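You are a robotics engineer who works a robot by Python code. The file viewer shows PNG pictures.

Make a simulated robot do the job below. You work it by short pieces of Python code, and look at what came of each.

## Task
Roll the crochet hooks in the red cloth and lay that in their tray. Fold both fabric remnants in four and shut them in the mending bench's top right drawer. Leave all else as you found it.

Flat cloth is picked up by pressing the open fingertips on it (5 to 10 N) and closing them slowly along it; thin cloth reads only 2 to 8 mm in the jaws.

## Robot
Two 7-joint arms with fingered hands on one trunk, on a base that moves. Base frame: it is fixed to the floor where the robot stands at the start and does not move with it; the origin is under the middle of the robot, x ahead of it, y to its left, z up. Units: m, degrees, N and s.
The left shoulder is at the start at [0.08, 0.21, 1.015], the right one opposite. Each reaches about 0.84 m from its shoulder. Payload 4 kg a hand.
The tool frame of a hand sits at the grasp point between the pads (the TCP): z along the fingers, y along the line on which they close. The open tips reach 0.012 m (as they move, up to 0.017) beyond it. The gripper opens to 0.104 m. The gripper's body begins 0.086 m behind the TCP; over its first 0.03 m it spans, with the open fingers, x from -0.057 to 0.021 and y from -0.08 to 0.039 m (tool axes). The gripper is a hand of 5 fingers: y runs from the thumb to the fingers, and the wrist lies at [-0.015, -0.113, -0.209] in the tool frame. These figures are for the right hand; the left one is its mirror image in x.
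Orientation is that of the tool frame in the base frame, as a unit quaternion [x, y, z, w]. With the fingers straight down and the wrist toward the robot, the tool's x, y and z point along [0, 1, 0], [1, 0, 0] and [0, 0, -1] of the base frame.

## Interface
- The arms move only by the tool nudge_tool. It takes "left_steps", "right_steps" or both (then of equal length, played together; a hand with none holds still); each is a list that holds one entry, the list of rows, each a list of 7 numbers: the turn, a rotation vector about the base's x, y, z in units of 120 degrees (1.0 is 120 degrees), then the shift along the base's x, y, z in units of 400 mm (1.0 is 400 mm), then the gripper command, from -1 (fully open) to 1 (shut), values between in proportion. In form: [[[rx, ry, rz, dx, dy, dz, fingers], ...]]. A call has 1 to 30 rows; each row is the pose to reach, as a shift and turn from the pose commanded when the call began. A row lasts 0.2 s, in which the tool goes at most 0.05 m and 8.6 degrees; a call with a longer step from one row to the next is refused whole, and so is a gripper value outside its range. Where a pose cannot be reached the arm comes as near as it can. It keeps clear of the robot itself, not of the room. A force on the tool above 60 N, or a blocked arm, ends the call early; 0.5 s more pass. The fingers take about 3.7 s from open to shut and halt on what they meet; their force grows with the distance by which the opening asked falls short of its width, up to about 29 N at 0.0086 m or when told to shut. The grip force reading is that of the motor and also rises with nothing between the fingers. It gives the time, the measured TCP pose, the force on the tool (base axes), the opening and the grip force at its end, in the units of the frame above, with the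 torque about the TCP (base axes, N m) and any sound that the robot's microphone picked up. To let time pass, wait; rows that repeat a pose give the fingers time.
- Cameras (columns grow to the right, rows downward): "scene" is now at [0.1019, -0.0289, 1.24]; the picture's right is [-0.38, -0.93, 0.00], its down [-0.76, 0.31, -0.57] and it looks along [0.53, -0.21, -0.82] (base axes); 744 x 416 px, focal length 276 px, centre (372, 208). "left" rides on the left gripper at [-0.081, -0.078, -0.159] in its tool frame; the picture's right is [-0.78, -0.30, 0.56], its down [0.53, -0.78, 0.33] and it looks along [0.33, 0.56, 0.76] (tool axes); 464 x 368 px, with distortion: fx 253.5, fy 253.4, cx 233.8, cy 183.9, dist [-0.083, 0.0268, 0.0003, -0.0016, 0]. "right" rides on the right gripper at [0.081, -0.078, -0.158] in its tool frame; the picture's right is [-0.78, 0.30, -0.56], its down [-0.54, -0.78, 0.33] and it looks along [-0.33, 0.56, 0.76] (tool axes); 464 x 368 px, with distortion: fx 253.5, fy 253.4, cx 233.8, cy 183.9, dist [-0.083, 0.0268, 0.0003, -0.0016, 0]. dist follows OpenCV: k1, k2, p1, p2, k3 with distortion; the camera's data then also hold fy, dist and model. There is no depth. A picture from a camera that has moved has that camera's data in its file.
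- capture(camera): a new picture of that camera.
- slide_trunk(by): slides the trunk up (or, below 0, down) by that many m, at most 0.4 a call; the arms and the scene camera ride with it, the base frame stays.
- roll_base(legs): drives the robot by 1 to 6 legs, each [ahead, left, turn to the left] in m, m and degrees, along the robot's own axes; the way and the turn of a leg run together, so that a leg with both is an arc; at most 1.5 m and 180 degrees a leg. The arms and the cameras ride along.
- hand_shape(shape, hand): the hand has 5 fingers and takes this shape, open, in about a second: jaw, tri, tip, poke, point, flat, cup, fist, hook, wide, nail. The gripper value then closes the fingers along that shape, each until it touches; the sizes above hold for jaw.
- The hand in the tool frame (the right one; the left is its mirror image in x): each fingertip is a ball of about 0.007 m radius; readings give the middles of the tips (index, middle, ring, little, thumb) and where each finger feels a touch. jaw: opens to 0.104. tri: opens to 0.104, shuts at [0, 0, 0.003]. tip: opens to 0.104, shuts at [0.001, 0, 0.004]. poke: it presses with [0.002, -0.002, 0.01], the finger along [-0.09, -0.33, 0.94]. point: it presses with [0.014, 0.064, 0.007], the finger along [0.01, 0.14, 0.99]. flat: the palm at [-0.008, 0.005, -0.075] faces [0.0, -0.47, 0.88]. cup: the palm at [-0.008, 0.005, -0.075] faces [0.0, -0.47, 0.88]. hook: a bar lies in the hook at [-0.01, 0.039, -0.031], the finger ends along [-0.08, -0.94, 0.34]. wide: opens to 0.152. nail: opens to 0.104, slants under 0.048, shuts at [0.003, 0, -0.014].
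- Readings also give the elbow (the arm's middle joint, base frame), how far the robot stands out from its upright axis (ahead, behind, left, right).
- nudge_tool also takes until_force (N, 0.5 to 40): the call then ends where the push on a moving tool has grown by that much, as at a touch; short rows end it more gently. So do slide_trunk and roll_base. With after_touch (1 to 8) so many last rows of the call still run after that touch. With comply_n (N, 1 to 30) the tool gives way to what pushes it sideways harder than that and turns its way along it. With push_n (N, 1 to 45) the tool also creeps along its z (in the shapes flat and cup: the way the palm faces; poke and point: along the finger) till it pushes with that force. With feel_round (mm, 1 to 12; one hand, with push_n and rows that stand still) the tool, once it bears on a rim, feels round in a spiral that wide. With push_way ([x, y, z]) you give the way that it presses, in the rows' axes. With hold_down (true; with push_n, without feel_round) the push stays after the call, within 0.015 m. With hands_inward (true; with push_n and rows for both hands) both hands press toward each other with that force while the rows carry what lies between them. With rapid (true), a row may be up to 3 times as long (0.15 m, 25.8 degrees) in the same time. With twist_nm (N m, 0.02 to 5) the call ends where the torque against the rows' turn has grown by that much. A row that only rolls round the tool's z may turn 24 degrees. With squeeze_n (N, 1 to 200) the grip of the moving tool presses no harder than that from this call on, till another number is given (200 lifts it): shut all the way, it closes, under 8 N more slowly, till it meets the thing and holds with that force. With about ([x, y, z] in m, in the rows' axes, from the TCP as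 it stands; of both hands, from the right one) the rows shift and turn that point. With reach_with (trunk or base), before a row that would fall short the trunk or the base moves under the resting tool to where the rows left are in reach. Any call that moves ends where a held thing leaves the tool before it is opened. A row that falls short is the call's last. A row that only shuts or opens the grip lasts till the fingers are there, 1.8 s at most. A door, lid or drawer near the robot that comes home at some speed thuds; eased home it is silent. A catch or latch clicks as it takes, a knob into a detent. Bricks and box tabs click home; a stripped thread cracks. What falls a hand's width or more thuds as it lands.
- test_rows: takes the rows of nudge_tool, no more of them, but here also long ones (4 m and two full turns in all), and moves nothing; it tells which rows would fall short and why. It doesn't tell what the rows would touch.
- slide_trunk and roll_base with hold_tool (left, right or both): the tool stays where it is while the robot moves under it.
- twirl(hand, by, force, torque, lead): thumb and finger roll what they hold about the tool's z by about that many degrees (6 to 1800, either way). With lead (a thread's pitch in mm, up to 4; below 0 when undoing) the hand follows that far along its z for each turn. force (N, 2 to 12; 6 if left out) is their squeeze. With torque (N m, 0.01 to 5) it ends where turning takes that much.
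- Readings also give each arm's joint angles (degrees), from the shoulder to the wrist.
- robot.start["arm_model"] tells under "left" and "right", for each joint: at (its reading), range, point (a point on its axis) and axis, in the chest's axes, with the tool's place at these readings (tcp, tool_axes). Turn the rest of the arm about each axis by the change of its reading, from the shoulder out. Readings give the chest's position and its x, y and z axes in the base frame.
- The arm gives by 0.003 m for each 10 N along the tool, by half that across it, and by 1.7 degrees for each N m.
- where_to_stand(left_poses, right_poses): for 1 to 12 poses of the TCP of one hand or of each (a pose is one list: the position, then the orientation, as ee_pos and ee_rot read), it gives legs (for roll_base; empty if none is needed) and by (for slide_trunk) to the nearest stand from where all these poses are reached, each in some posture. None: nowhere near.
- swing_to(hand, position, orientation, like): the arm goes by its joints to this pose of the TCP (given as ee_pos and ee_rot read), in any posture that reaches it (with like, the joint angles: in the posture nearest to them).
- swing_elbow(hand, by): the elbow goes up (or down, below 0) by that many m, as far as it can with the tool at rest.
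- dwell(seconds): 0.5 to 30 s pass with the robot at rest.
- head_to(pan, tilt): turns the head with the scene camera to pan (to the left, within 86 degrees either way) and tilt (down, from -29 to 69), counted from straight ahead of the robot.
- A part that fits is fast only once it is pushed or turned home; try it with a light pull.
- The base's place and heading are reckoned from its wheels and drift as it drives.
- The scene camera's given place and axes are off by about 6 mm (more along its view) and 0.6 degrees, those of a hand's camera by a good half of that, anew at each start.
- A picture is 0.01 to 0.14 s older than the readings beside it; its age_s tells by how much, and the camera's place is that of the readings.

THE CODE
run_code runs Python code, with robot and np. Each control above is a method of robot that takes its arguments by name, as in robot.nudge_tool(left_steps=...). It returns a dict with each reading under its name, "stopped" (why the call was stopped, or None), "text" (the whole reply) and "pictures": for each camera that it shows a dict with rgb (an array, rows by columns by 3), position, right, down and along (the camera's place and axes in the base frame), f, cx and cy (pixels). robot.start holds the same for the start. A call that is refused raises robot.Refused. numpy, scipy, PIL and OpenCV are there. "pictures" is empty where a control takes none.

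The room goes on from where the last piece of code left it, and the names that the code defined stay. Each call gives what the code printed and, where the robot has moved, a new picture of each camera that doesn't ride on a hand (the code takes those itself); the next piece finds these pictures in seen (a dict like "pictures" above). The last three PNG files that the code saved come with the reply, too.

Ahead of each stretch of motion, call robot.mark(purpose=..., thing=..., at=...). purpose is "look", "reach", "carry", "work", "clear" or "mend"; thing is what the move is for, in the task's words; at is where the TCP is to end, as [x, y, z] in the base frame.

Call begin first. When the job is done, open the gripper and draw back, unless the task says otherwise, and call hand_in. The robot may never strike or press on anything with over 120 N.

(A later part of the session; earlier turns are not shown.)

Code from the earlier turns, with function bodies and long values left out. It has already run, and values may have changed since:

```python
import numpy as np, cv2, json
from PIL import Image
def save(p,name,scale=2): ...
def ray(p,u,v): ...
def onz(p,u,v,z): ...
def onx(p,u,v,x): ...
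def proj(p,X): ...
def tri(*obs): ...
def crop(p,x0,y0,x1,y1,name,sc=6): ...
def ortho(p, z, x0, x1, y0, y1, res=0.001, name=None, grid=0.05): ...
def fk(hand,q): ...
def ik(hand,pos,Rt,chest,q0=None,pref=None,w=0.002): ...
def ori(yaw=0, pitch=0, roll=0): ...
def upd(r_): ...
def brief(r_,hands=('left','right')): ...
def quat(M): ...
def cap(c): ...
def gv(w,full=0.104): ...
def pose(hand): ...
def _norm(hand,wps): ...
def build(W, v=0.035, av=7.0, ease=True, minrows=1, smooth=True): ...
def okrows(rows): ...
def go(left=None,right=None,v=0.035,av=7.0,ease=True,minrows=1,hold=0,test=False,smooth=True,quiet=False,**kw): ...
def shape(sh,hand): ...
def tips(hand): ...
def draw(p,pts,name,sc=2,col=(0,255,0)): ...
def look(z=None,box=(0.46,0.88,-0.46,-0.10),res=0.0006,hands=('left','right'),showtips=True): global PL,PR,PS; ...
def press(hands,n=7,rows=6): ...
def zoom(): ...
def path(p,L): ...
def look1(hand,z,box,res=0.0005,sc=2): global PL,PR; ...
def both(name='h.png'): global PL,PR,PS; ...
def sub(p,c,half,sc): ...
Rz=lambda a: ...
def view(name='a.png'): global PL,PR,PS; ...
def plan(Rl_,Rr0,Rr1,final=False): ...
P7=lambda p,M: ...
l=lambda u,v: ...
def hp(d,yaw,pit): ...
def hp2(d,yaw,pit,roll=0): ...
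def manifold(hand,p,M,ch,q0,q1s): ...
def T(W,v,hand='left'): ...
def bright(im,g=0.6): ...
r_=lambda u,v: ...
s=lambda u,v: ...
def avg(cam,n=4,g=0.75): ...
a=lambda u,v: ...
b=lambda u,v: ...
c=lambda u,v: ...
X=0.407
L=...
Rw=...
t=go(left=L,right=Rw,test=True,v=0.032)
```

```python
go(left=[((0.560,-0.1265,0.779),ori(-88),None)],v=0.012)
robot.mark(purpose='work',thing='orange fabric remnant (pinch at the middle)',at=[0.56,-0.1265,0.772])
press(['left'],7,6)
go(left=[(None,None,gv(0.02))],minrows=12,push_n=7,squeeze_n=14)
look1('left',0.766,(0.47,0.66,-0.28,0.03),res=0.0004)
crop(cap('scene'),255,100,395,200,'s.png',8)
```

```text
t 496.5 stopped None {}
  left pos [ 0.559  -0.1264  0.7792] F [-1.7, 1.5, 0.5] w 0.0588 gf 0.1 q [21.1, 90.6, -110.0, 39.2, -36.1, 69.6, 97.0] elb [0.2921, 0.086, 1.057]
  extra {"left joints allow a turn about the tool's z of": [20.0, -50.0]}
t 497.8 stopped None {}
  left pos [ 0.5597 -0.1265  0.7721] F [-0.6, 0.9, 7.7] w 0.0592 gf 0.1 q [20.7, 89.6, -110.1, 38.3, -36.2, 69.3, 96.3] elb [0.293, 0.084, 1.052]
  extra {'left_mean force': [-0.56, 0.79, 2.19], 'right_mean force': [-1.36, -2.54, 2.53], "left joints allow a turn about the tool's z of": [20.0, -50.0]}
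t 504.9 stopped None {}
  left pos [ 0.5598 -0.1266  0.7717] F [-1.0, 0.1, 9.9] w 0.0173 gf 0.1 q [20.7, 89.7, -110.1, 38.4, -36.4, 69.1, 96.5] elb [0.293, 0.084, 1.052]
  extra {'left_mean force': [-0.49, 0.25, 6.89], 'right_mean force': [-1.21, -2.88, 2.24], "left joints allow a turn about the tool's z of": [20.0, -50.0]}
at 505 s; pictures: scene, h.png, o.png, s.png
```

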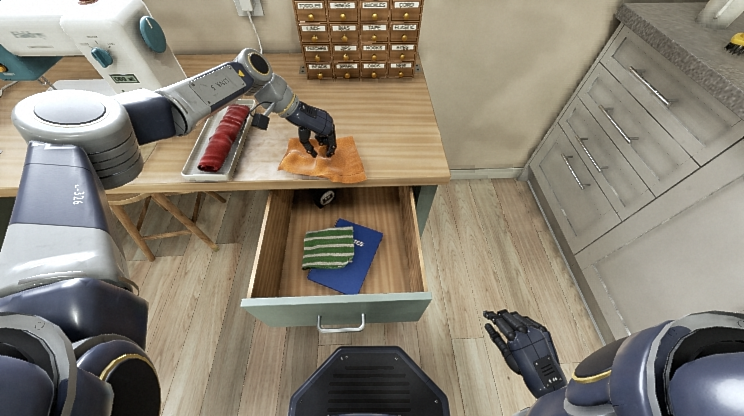

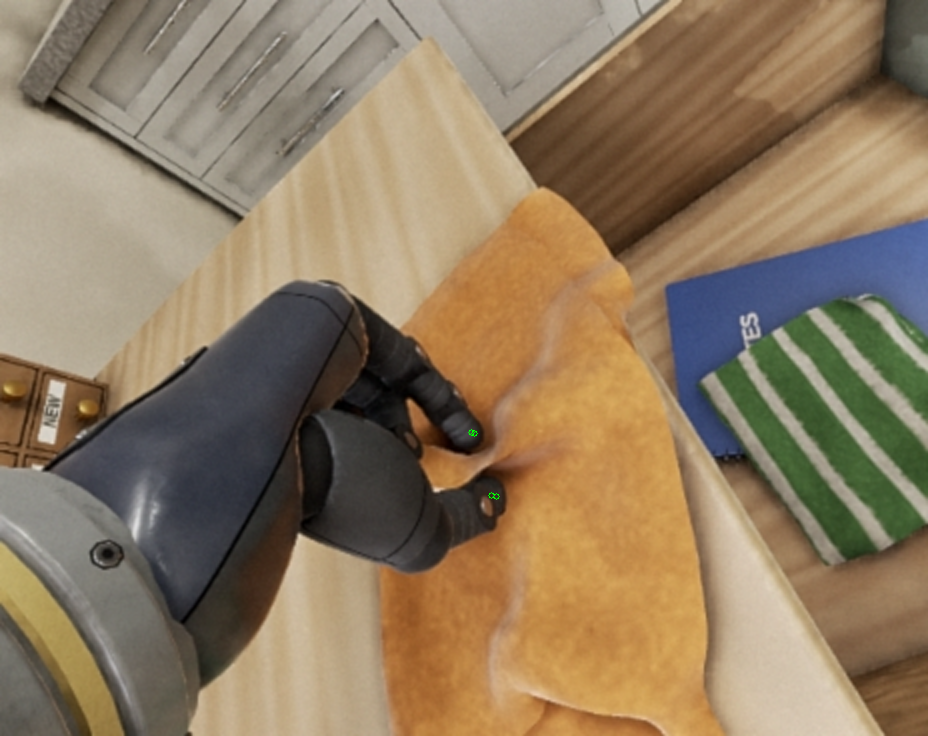

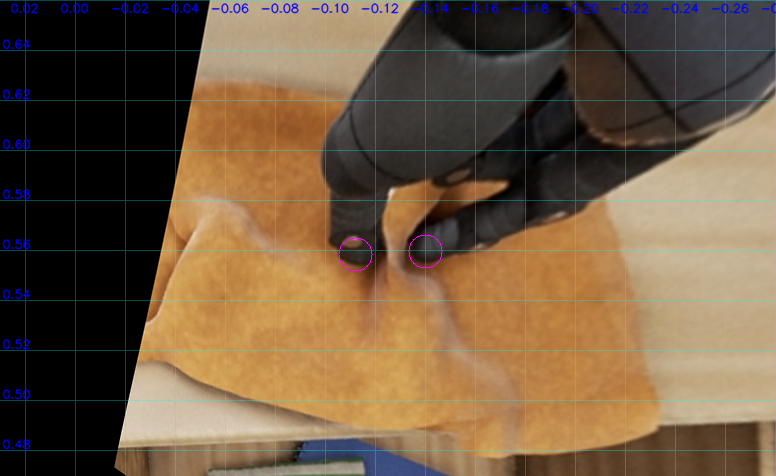

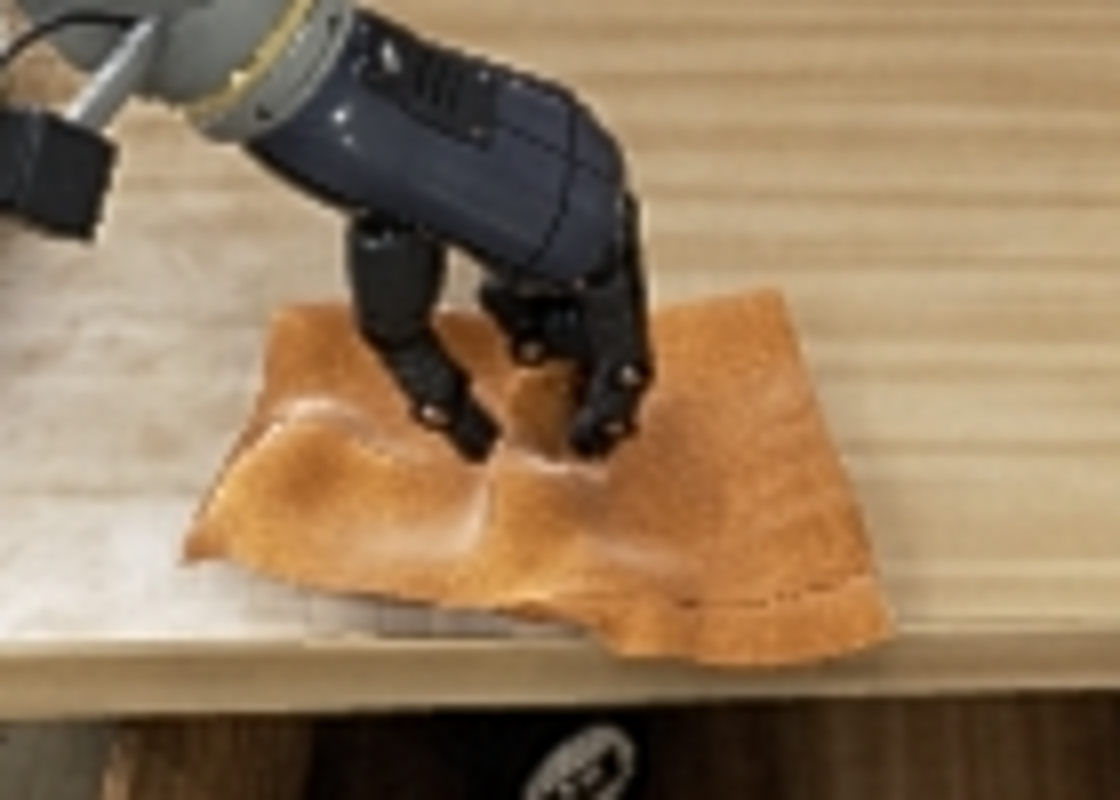

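```python
r=go(left=[(None,None,1.0)],minrows=4,hold=3,push_n=5,squeeze_n=14)
if r['left_gripper_width']>0.003:
    robot.mark(purpose='work',thing='orange fabric remnant (second fold)',at=[0.555,-0.1265,0.90])
    go(left=[((0.559,-0.1265,0.80),None,None),((0.557,-0.1265,0.84),None,None)],v=[0.008,0.012])
AL,AS=avg('left',g=1),avg('scene',g=1)
save(AL,'l.png',2); crop(AS,255,80,395,200,'s.png',8)
```

```text
t 507.4 stopped None {}
  left pos [ 0.5595 -0.1267  0.7712] F [-1.3, -0.1, 5.4] w 0.0105 gf 13.8 q [20.8, 89.7, -110.1, 38.6, -36.4, 69.1, 96.5] elb [0.293, 0.084, 1.052]
  extra {'left_mean force': [-0.4, 0.36, 4.96], 'right_mean force': [-1.48, -4.07, 1.88], "left joints allow a turn about the tool's z of": [20.0, -50.0]}
t 509.6 stopped None {}
  left pos [ 0.557 -0.126  0.838] F [-1.9, 1.0, -0.5] w 0.0102 gf 14.2 q [22.5, 97.0, -108.1, 41.9, -35.4, 73.2, 101.3] elb [0.286, 0.092, 1.09]
  extra {"left joints allow a turn about the tool's z of": [20.0, -30.0]}
at 510 s; pictures: scene, l.png, s.png
```

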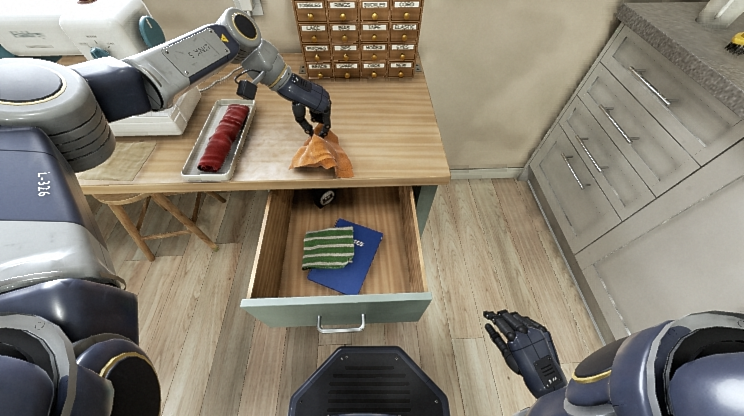

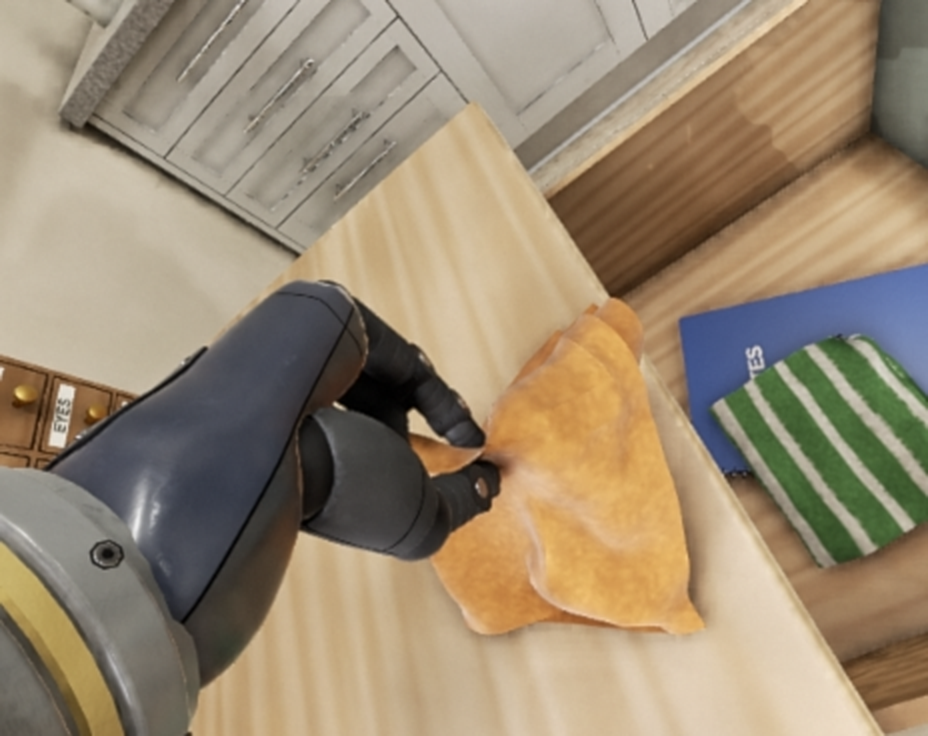

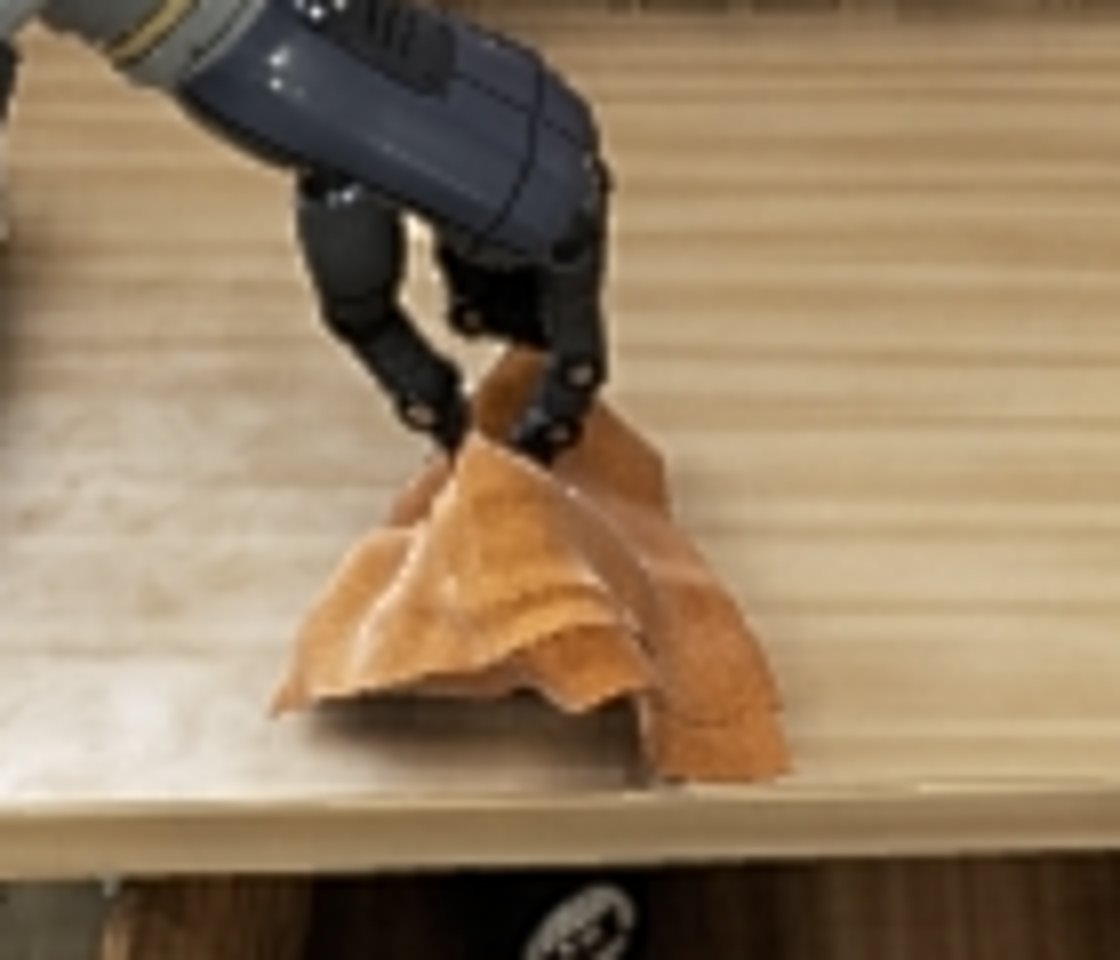

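```python
L=[((0.55,-0.1265,0.885),ori(-88,2),None),((0.53,-0.1265,0.915),ori(-88,6),None)]
t=go(left=L,test=True,v=0.014)
if t['text'].startswith('every row'):
    go(left=L,v=0.014)
    AL,AS,AR=avg('left',g=1),avg('scene',g=1),avg('right',g=0.8)
    crop(AL,170,110,400,340,'l.png',4); crop(AS,255,60,395,200,'s.png',7); save(AR,'r.png',2)
```

```text
every row is in reach
left fingertips at the last pose, as now bent (base frame): [[0.528, -0.135, 0.913], [0.537, -0.118, 0.973], [0.554, -0.115, 0.98], [0.566, -0.112, 0.984], [0.528, -0.119, 0.913]]
t 511.6 stopped None {}
  left pos [ 0.5305 -0.1262  0.9148] F [-0.6, 0.7, -1.8] w 0.0102 gf 14.0 q [30.2, 103.6, -102.1, 51.0, -30.7, 75.3, 104.8] elb [0.26, 0.123, 1.122]
  extra {"left joints allow a turn about the tool's z of": [40.0, -10.0]}
at 513 s; pictures: scene, l.png, s.png, r.png
```

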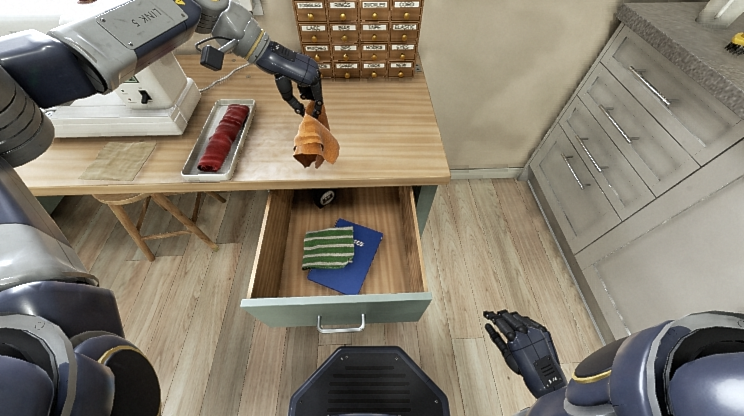

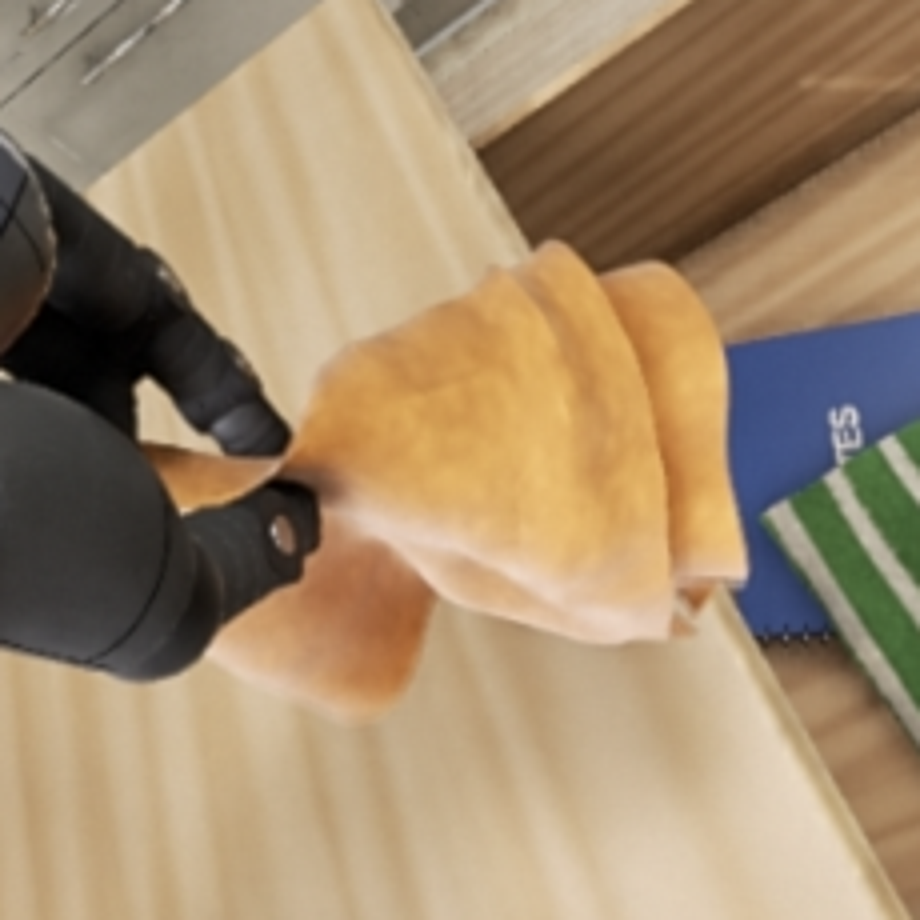

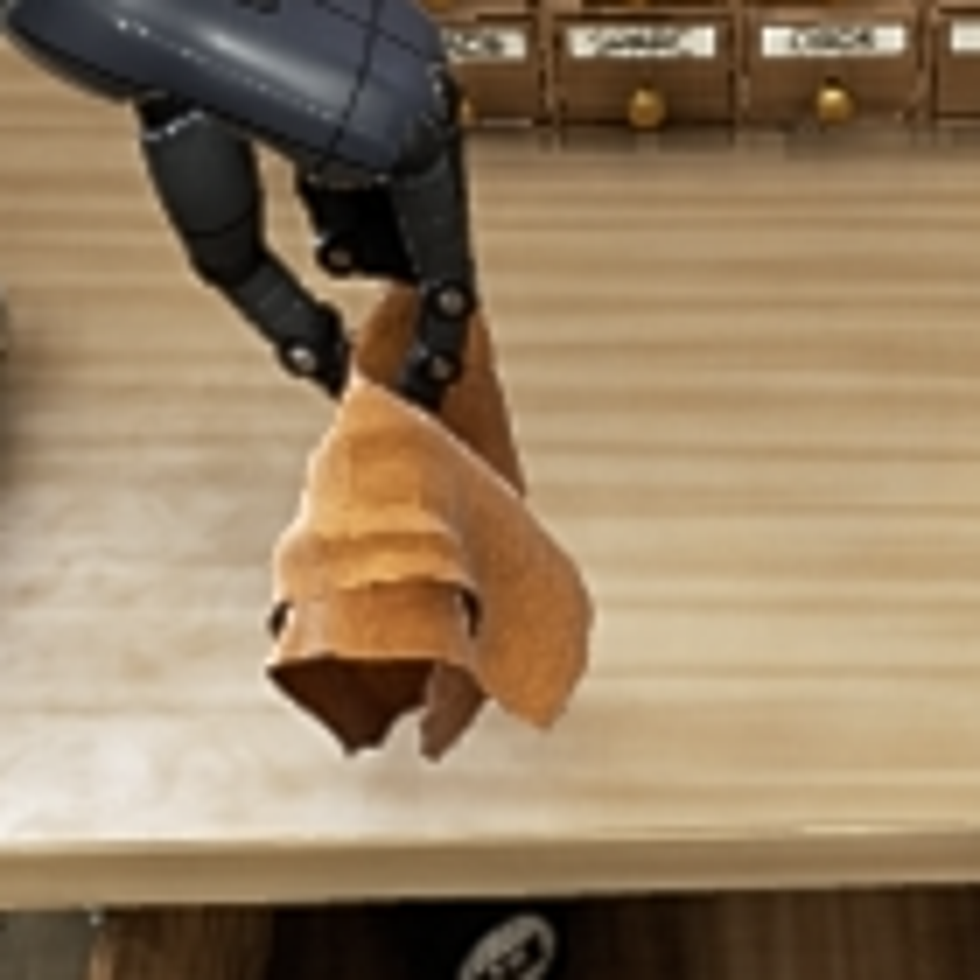

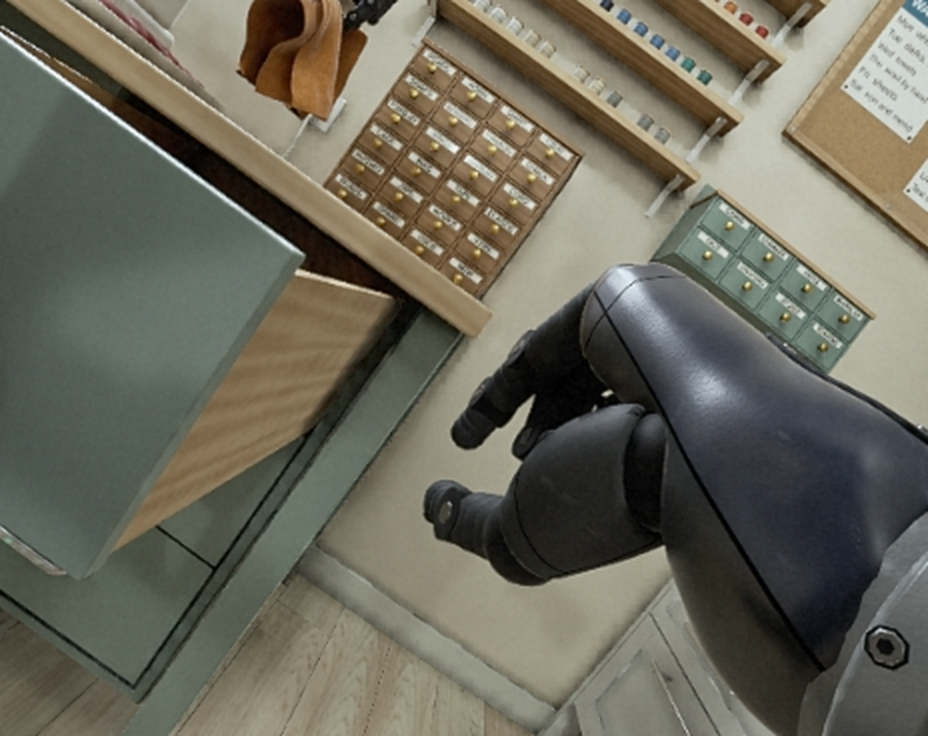

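```python
crop(AR,108,0,198,70,'r.png',12)
s=lambda u,v:(AS,255+u/7-.5,60+v/7-.5); l=lambda u,v:(AL,170+u/4-.5,110+v/4-.5); r_=lambda u,v:(AR,u/2-.5,v/2-.5)
print('left open corner',tri(s(350,752),l(690,632)),tri(s(350,752),r_(240,70)))
print('right inner corner',tri(s(432,757),r_(257,90)),tri(s(432,757),r_(300,117)))
print('right bulge',tri(s(540,727),r_(300,117)),tri(s(540,727),r_(330,115)))
print('cone tip L',tri(s(268,668),l(745,582)))
o,d=ray(*l(375,718))
for z in (0.81,0.80,0.79): print('left fold corner',np.round(o+d*(z-o[2])/d[2],3))
```

```text
left open corner (array([ 0.4896, -0.0992,  0.7998]), [0.001859951627911707, 0.00185995162791171]) (array([ 0.4809, -0.1009,  0.8077]), [0.0003644881511533815, 0.00036448815115346556])
right inner corner (array([ 0.4844, -0.1261,  0.8016]), [6.287623986924323e-05, 6.28762398692314e-05]) (array([ 0.499 , -0.1451,  0.8026]), [0.023563117467253834, 0.02356311746725383])
right bulge (array([ 0.499 , -0.1656,  0.8049]), [0.005571854174352723, 0.005571854174352761]) (array([ 0.4916, -0.1803,  0.8213]), [0.018999249403952097, 0.018999249403952062])
cone tip L (array([ 0.4667, -0.0891,  0.8596]), [0.0009029562757959889, 0.0009029562757959556])
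left fold corner [ 0.575 -0.11   0.81 ]
left fold corner [ 0.58  -0.113  0.8  ]
left fold corner [ 0.585 -0.116  0.79 ]
at 513 s; pictures: r.png
```

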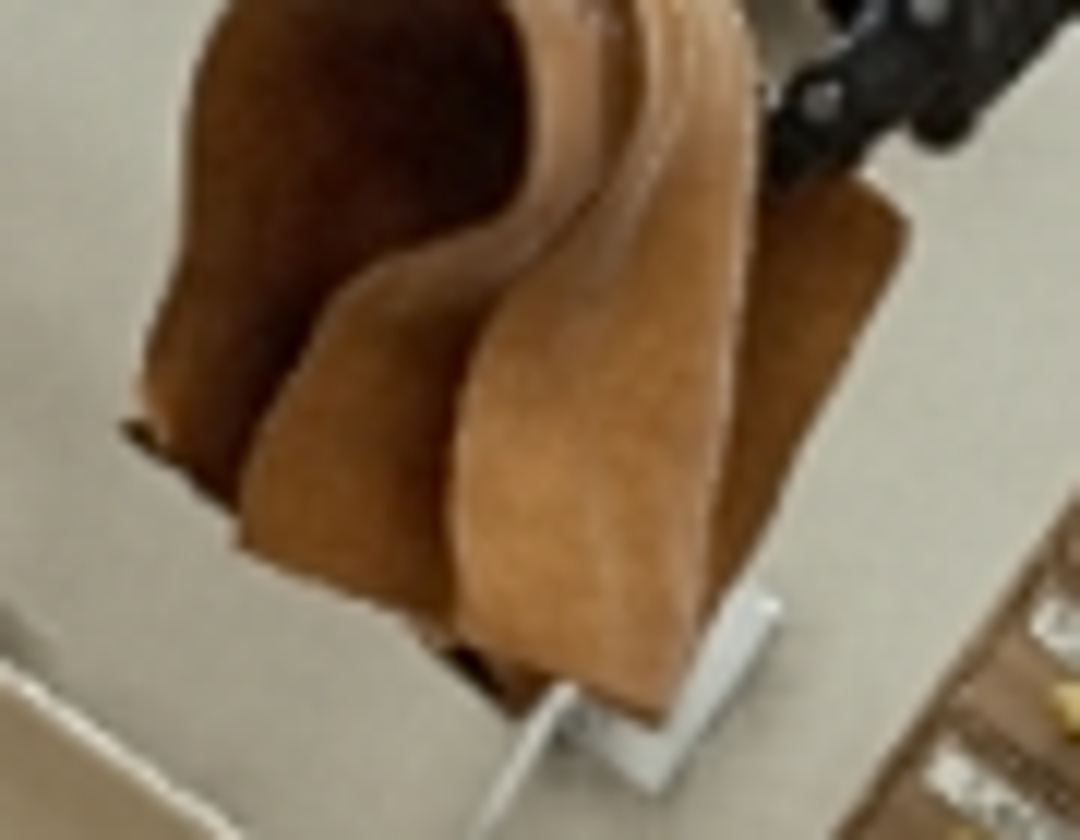

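```python
robot.mark(purpose='work',thing='orange fabric remnant (second fold)',at=[0.563,-0.07,0.786])
X=0.563
L=[((0.555,-0.225,0.90),ori(-89,14),None),((X,-0.255,0.884),ori(-89,18),None),((X,-0.22,0.874),ori(-89,20),None),((X,-0.175,0.870),ori(-89,22),None),((X,-0.14,0.861),ori(-89,22),None),((X,-0.11,0.839),ori(-89,22),None),((X,-0.085,0.808),ori(-89,22),None),((X,-0.07,0.787),ori(-89,22),None)]
vv=[0.028,0.014,0.012,0.013,0.013,0.013,0.013,0.012]
t=go(left=L,test=True,v=vv)
if t['text'].startswith('every row'):
    go(left=L,v=vv)
    AL,AS=avg('left',g=1),avg('scene',g=1)
    save(AL,'l.png',2); crop(AS,255,90,395,200,'s.png',8)
```

```text
every row is in reach
left fingertips at the last pose, as now bent (base frame): [[0.56, -0.078, 0.788], [0.57, -0.046, 0.841], [0.587, -0.042, 0.847], [0.599, -0.038, 0.849], [0.561, -0.063, 0.783]]
t 518.7 stopped None {}
  left pos [ 0.5627 -0.0701  0.7868] F [-2.4, 1.6, 0.1] w 0.0102 gf 14.5 q [25.4, 80.4, -96.3, 20.1, -28.7, 88.0, 77.9] elb [0.278, 0.105, 0.999]
  extra {"left joints allow a turn about the tool's z of": [0.0, -70.0]}
at 519 s; pictures: scene, l.png, s.png
```

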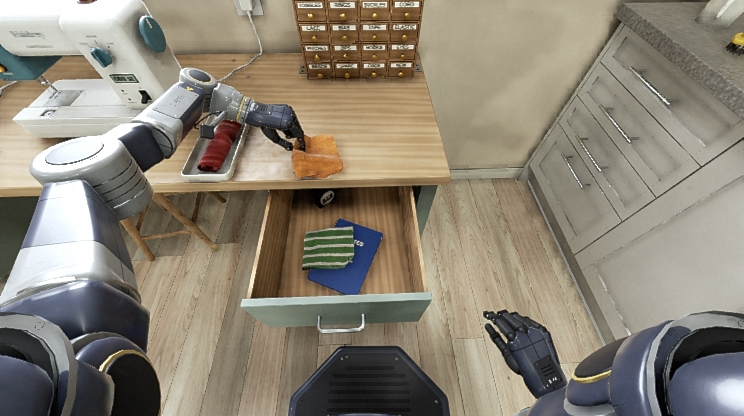

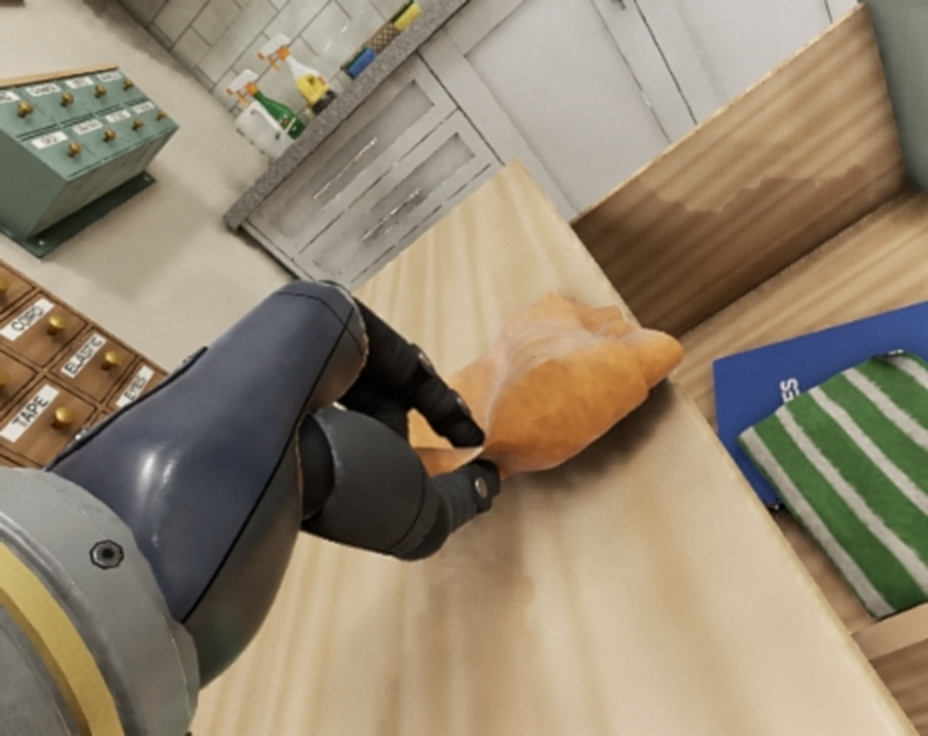

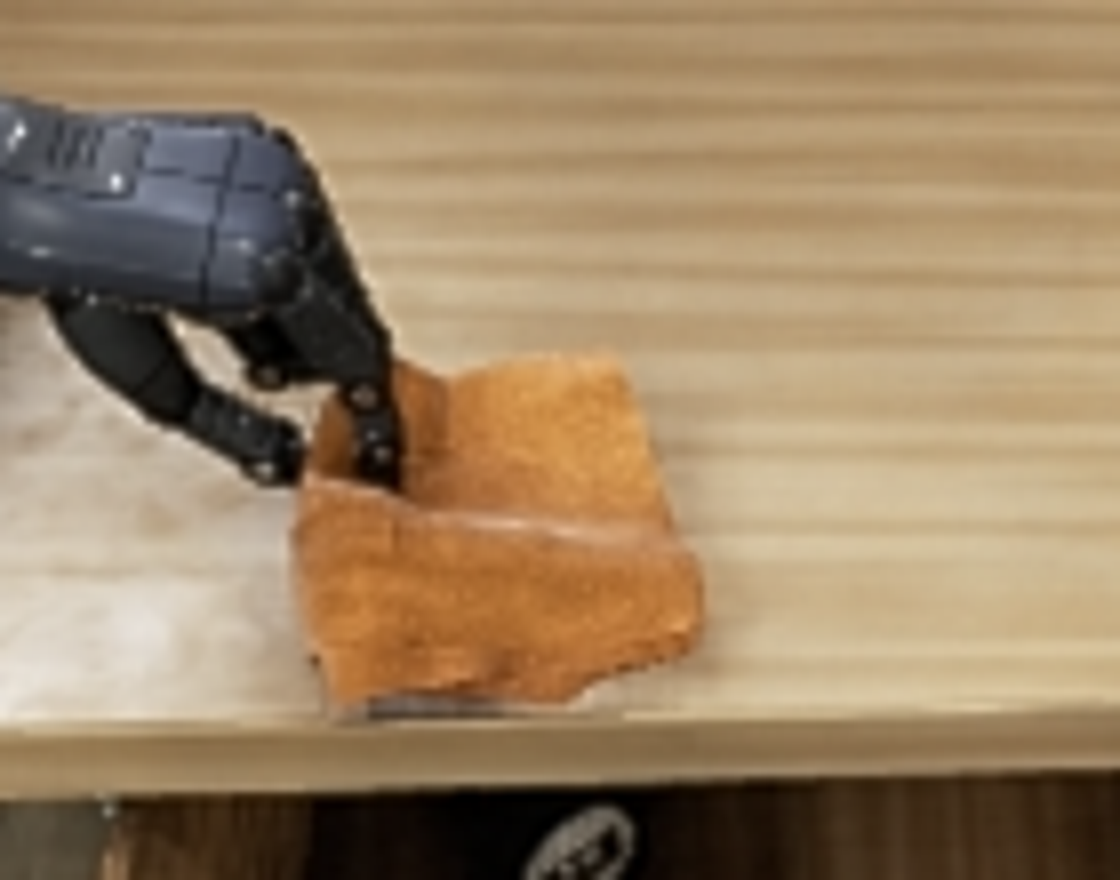

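```python
robot.mark(purpose='clear',thing='orange fabric remnant',at=[0.55,-0.06,0.84])
go(left=[((0.562,-0.066,0.787),None,gv(0.03))],minrows=4,hold=1)
L=[((0.56,-0.052,0.80),ori(-89,16),None),((0.55,-0.05,0.84),ori(-89,8),None)]
go(left=L,v=[0.008,0.014])
AL,AS,AR=avg('left',g=1),avg('scene',g=1),avg('right',g=0.8)
crop(AL,200,110,400,290,'l.png',5); crop(AS,270,110,380,195,'s.png',10)
```

```text
t 520.0 stopped None {}
  left pos [ 0.5623 -0.0663  0.787 ] F [0.1, 0.0, 1.2] w 0.0316 gf 0.1 q [25.5, 80.4, -96.3, 19.6, -28.7, 88.5, 77.6] elb [0.278, 0.106, 0.999]
  extra {"left joints allow a turn about the tool's z of": [0.0, -70.0]}
t 521.9 stopped None {}
  left pos [ 0.5494 -0.0499  0.8398] F [0.0, 0.9, -0.5] w 0.032 gf 0.0 q [31.4, 93.0, -103.8, 37.0, -31.8, 82.2, 89.6] elb [0.264, 0.133, 1.067]
  extra {"left joints allow a turn about the tool's z of": [20.0, -40.0]}
at 522 s; pictures: scene, l.png, s.png
```

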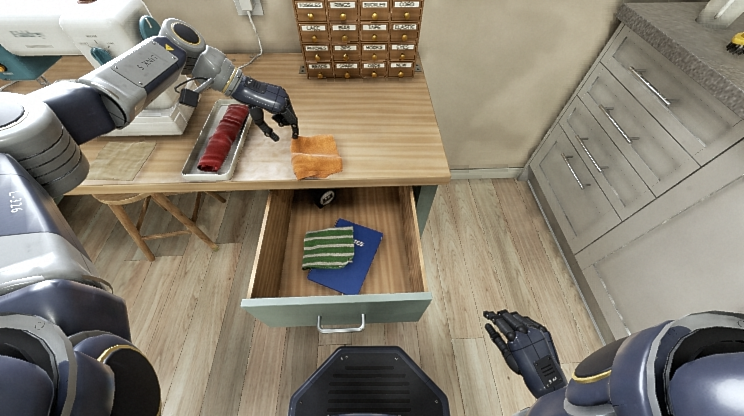

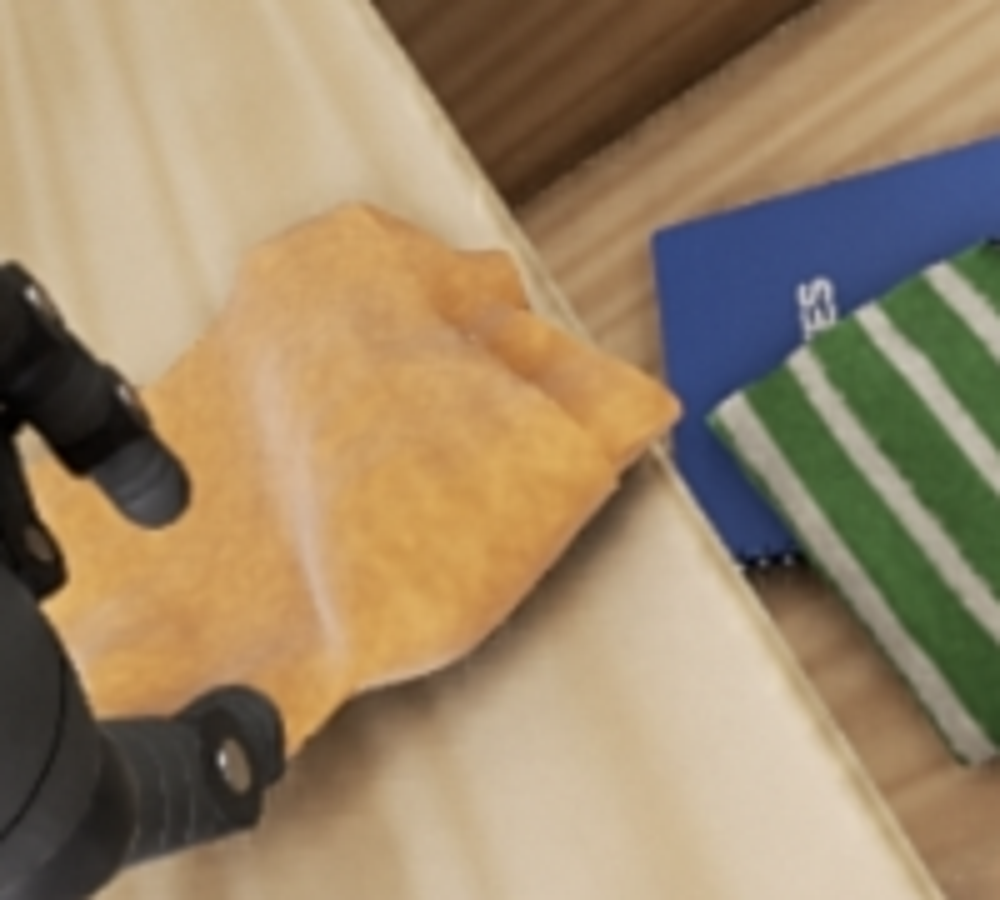

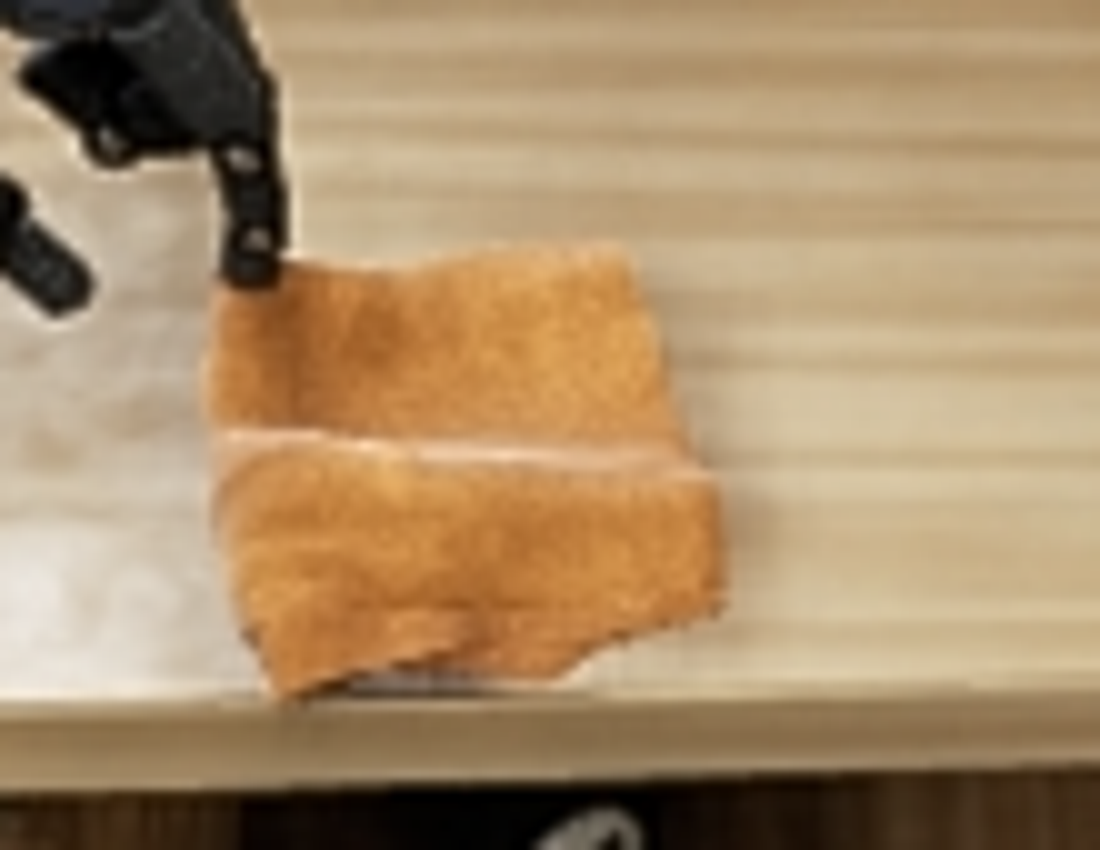

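```python
rows=[]
for z in (0.763,0.778,0.793):
    rows.append(np.vstack([ortho(p,z,0.46,0.66,-0.23,-0.02,0.0004,grid=0.02) for p in (AS,AL)]))
Image.fromarray(np.hstack(rows)).save('o.png')
s=lambda u,v:(AS,270+u/10-.5,110+v/10-.5); l=lambda u,v:(AL,200+u/5-.5,110+v/5-.5)
print('near crease tip',tri(s(285,697),l(682,408)))
print('top near corner',tri(s(725,605),l(362,205)))
print('inner corner',tri(s(560,678),l(508,250)))
print('ridge start',tri(s(215,435),l(352,692)))
print('ridge end',tri(s(718,478),l(255,245)))
print('outer edge at crease',tri(s(245,632),l(620,478)))
crop(AR,100,0,260,120,'r.png',6)
```

```text
near crease tip (array([ 0.4754, -0.0785,  0.7706]), [0.00024762286806455445, 0.0002476228680646131])
top near corner (array([ 0.516 , -0.1802,  0.7606]), [0.0008279321650350387, 0.0008279321650352486])
inner corner (array([ 0.4902, -0.1415,  0.7613]), [0.00032247118245596414, 0.00032247118245609457])
ridge start (array([ 0.5503, -0.0521,  0.7842]), [0.0007379325600444456, 0.0007379325600444341])
ridge end (array([ 0.5432, -0.1771,  0.775 ]), [0.0011291496325276317, 0.001129149632527516])
outer edge at crease (array([ 0.4905, -0.0681,  0.7772]), [0.0005807489592770509, 0.0005807489592769721])
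at 522 s; pictures: o.png, r.png
```

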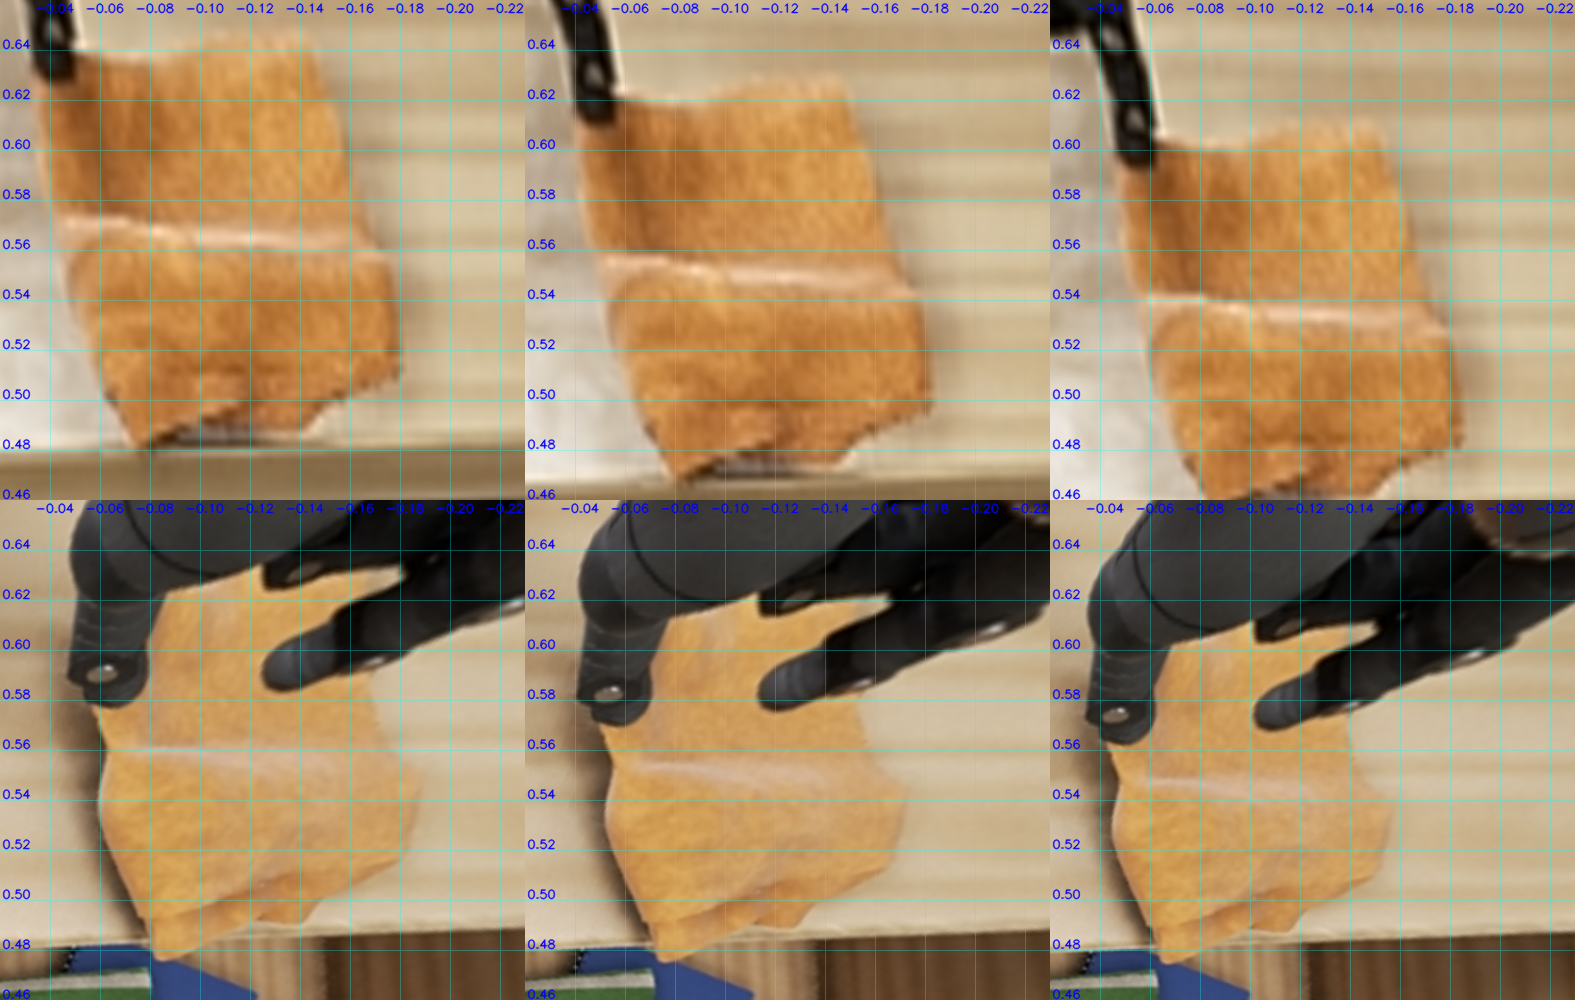

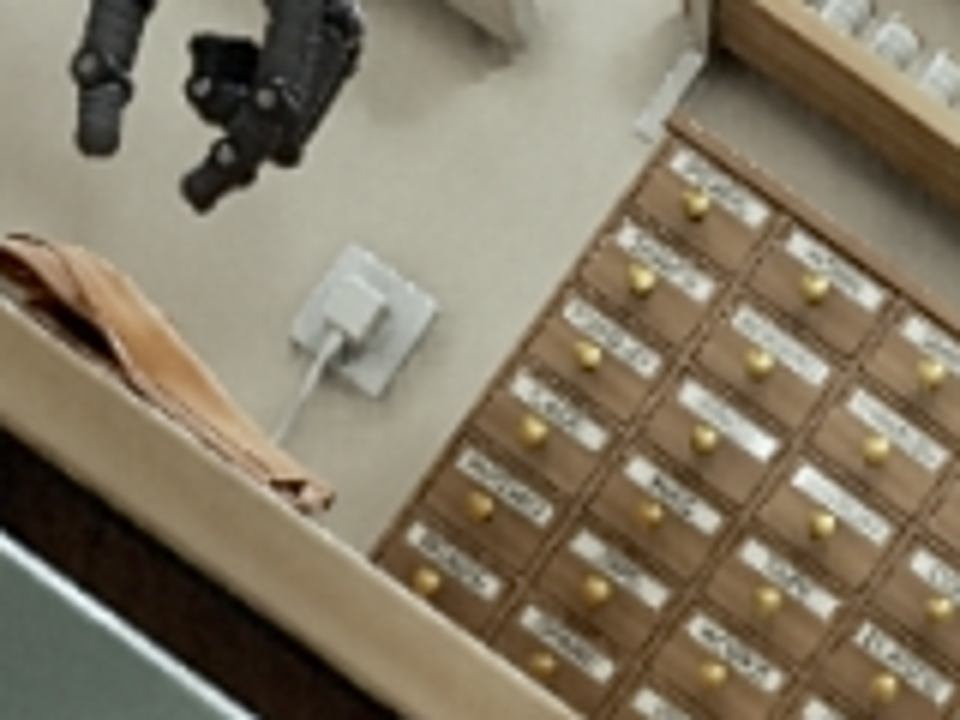

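```python
robot.mark(purpose='reach',thing='orange fabric remnant (crease)',at=[0.543,-0.056,0.775])
go(left=[((0.544,-0.056,0.81),ori(-78,5),gv(0.038)),((0.543,-0.057,0.781),ori(-78,5),gv(0.038))],v=[0.014,0.008])
r=press(['left'],5,5)
look1('left',0.77,(0.46,0.64,-0.20,0.0),res=0.0003)
```

```text
t 523.7 stopped None {}
  left pos [ 0.5428 -0.0571  0.7817] F [-0.6, 0.9, 1.1] w 0.0377 gf 0.1 q [36.4, 90.4, -107.8, 50.3, -35.3, 64.2, 99.0] elb [0.249, 0.154, 1.055]
  extra {"left joints allow a turn about the tool's z of": [40.0, -30.0]}
t 524.9 stopped None {}
  left pos [ 0.5427 -0.0572  0.7773] F [-0.4, -0.4, 0.7] w 0.0377 gf 0.0 q [36.4, 89.9, -108.0, 50.2, -35.4, 63.9, 98.7] elb [0.249, 0.153, 1.052]
  extra {'left_mean force': [-1.12, -0.15, 1.24], 'right_mean force': [-1.53, -4.08, 1.89], "left joints allow a turn about the tool's z of": [40.0, -40.0]}
at 525 s; pictures: scene, h.png, o.png
```

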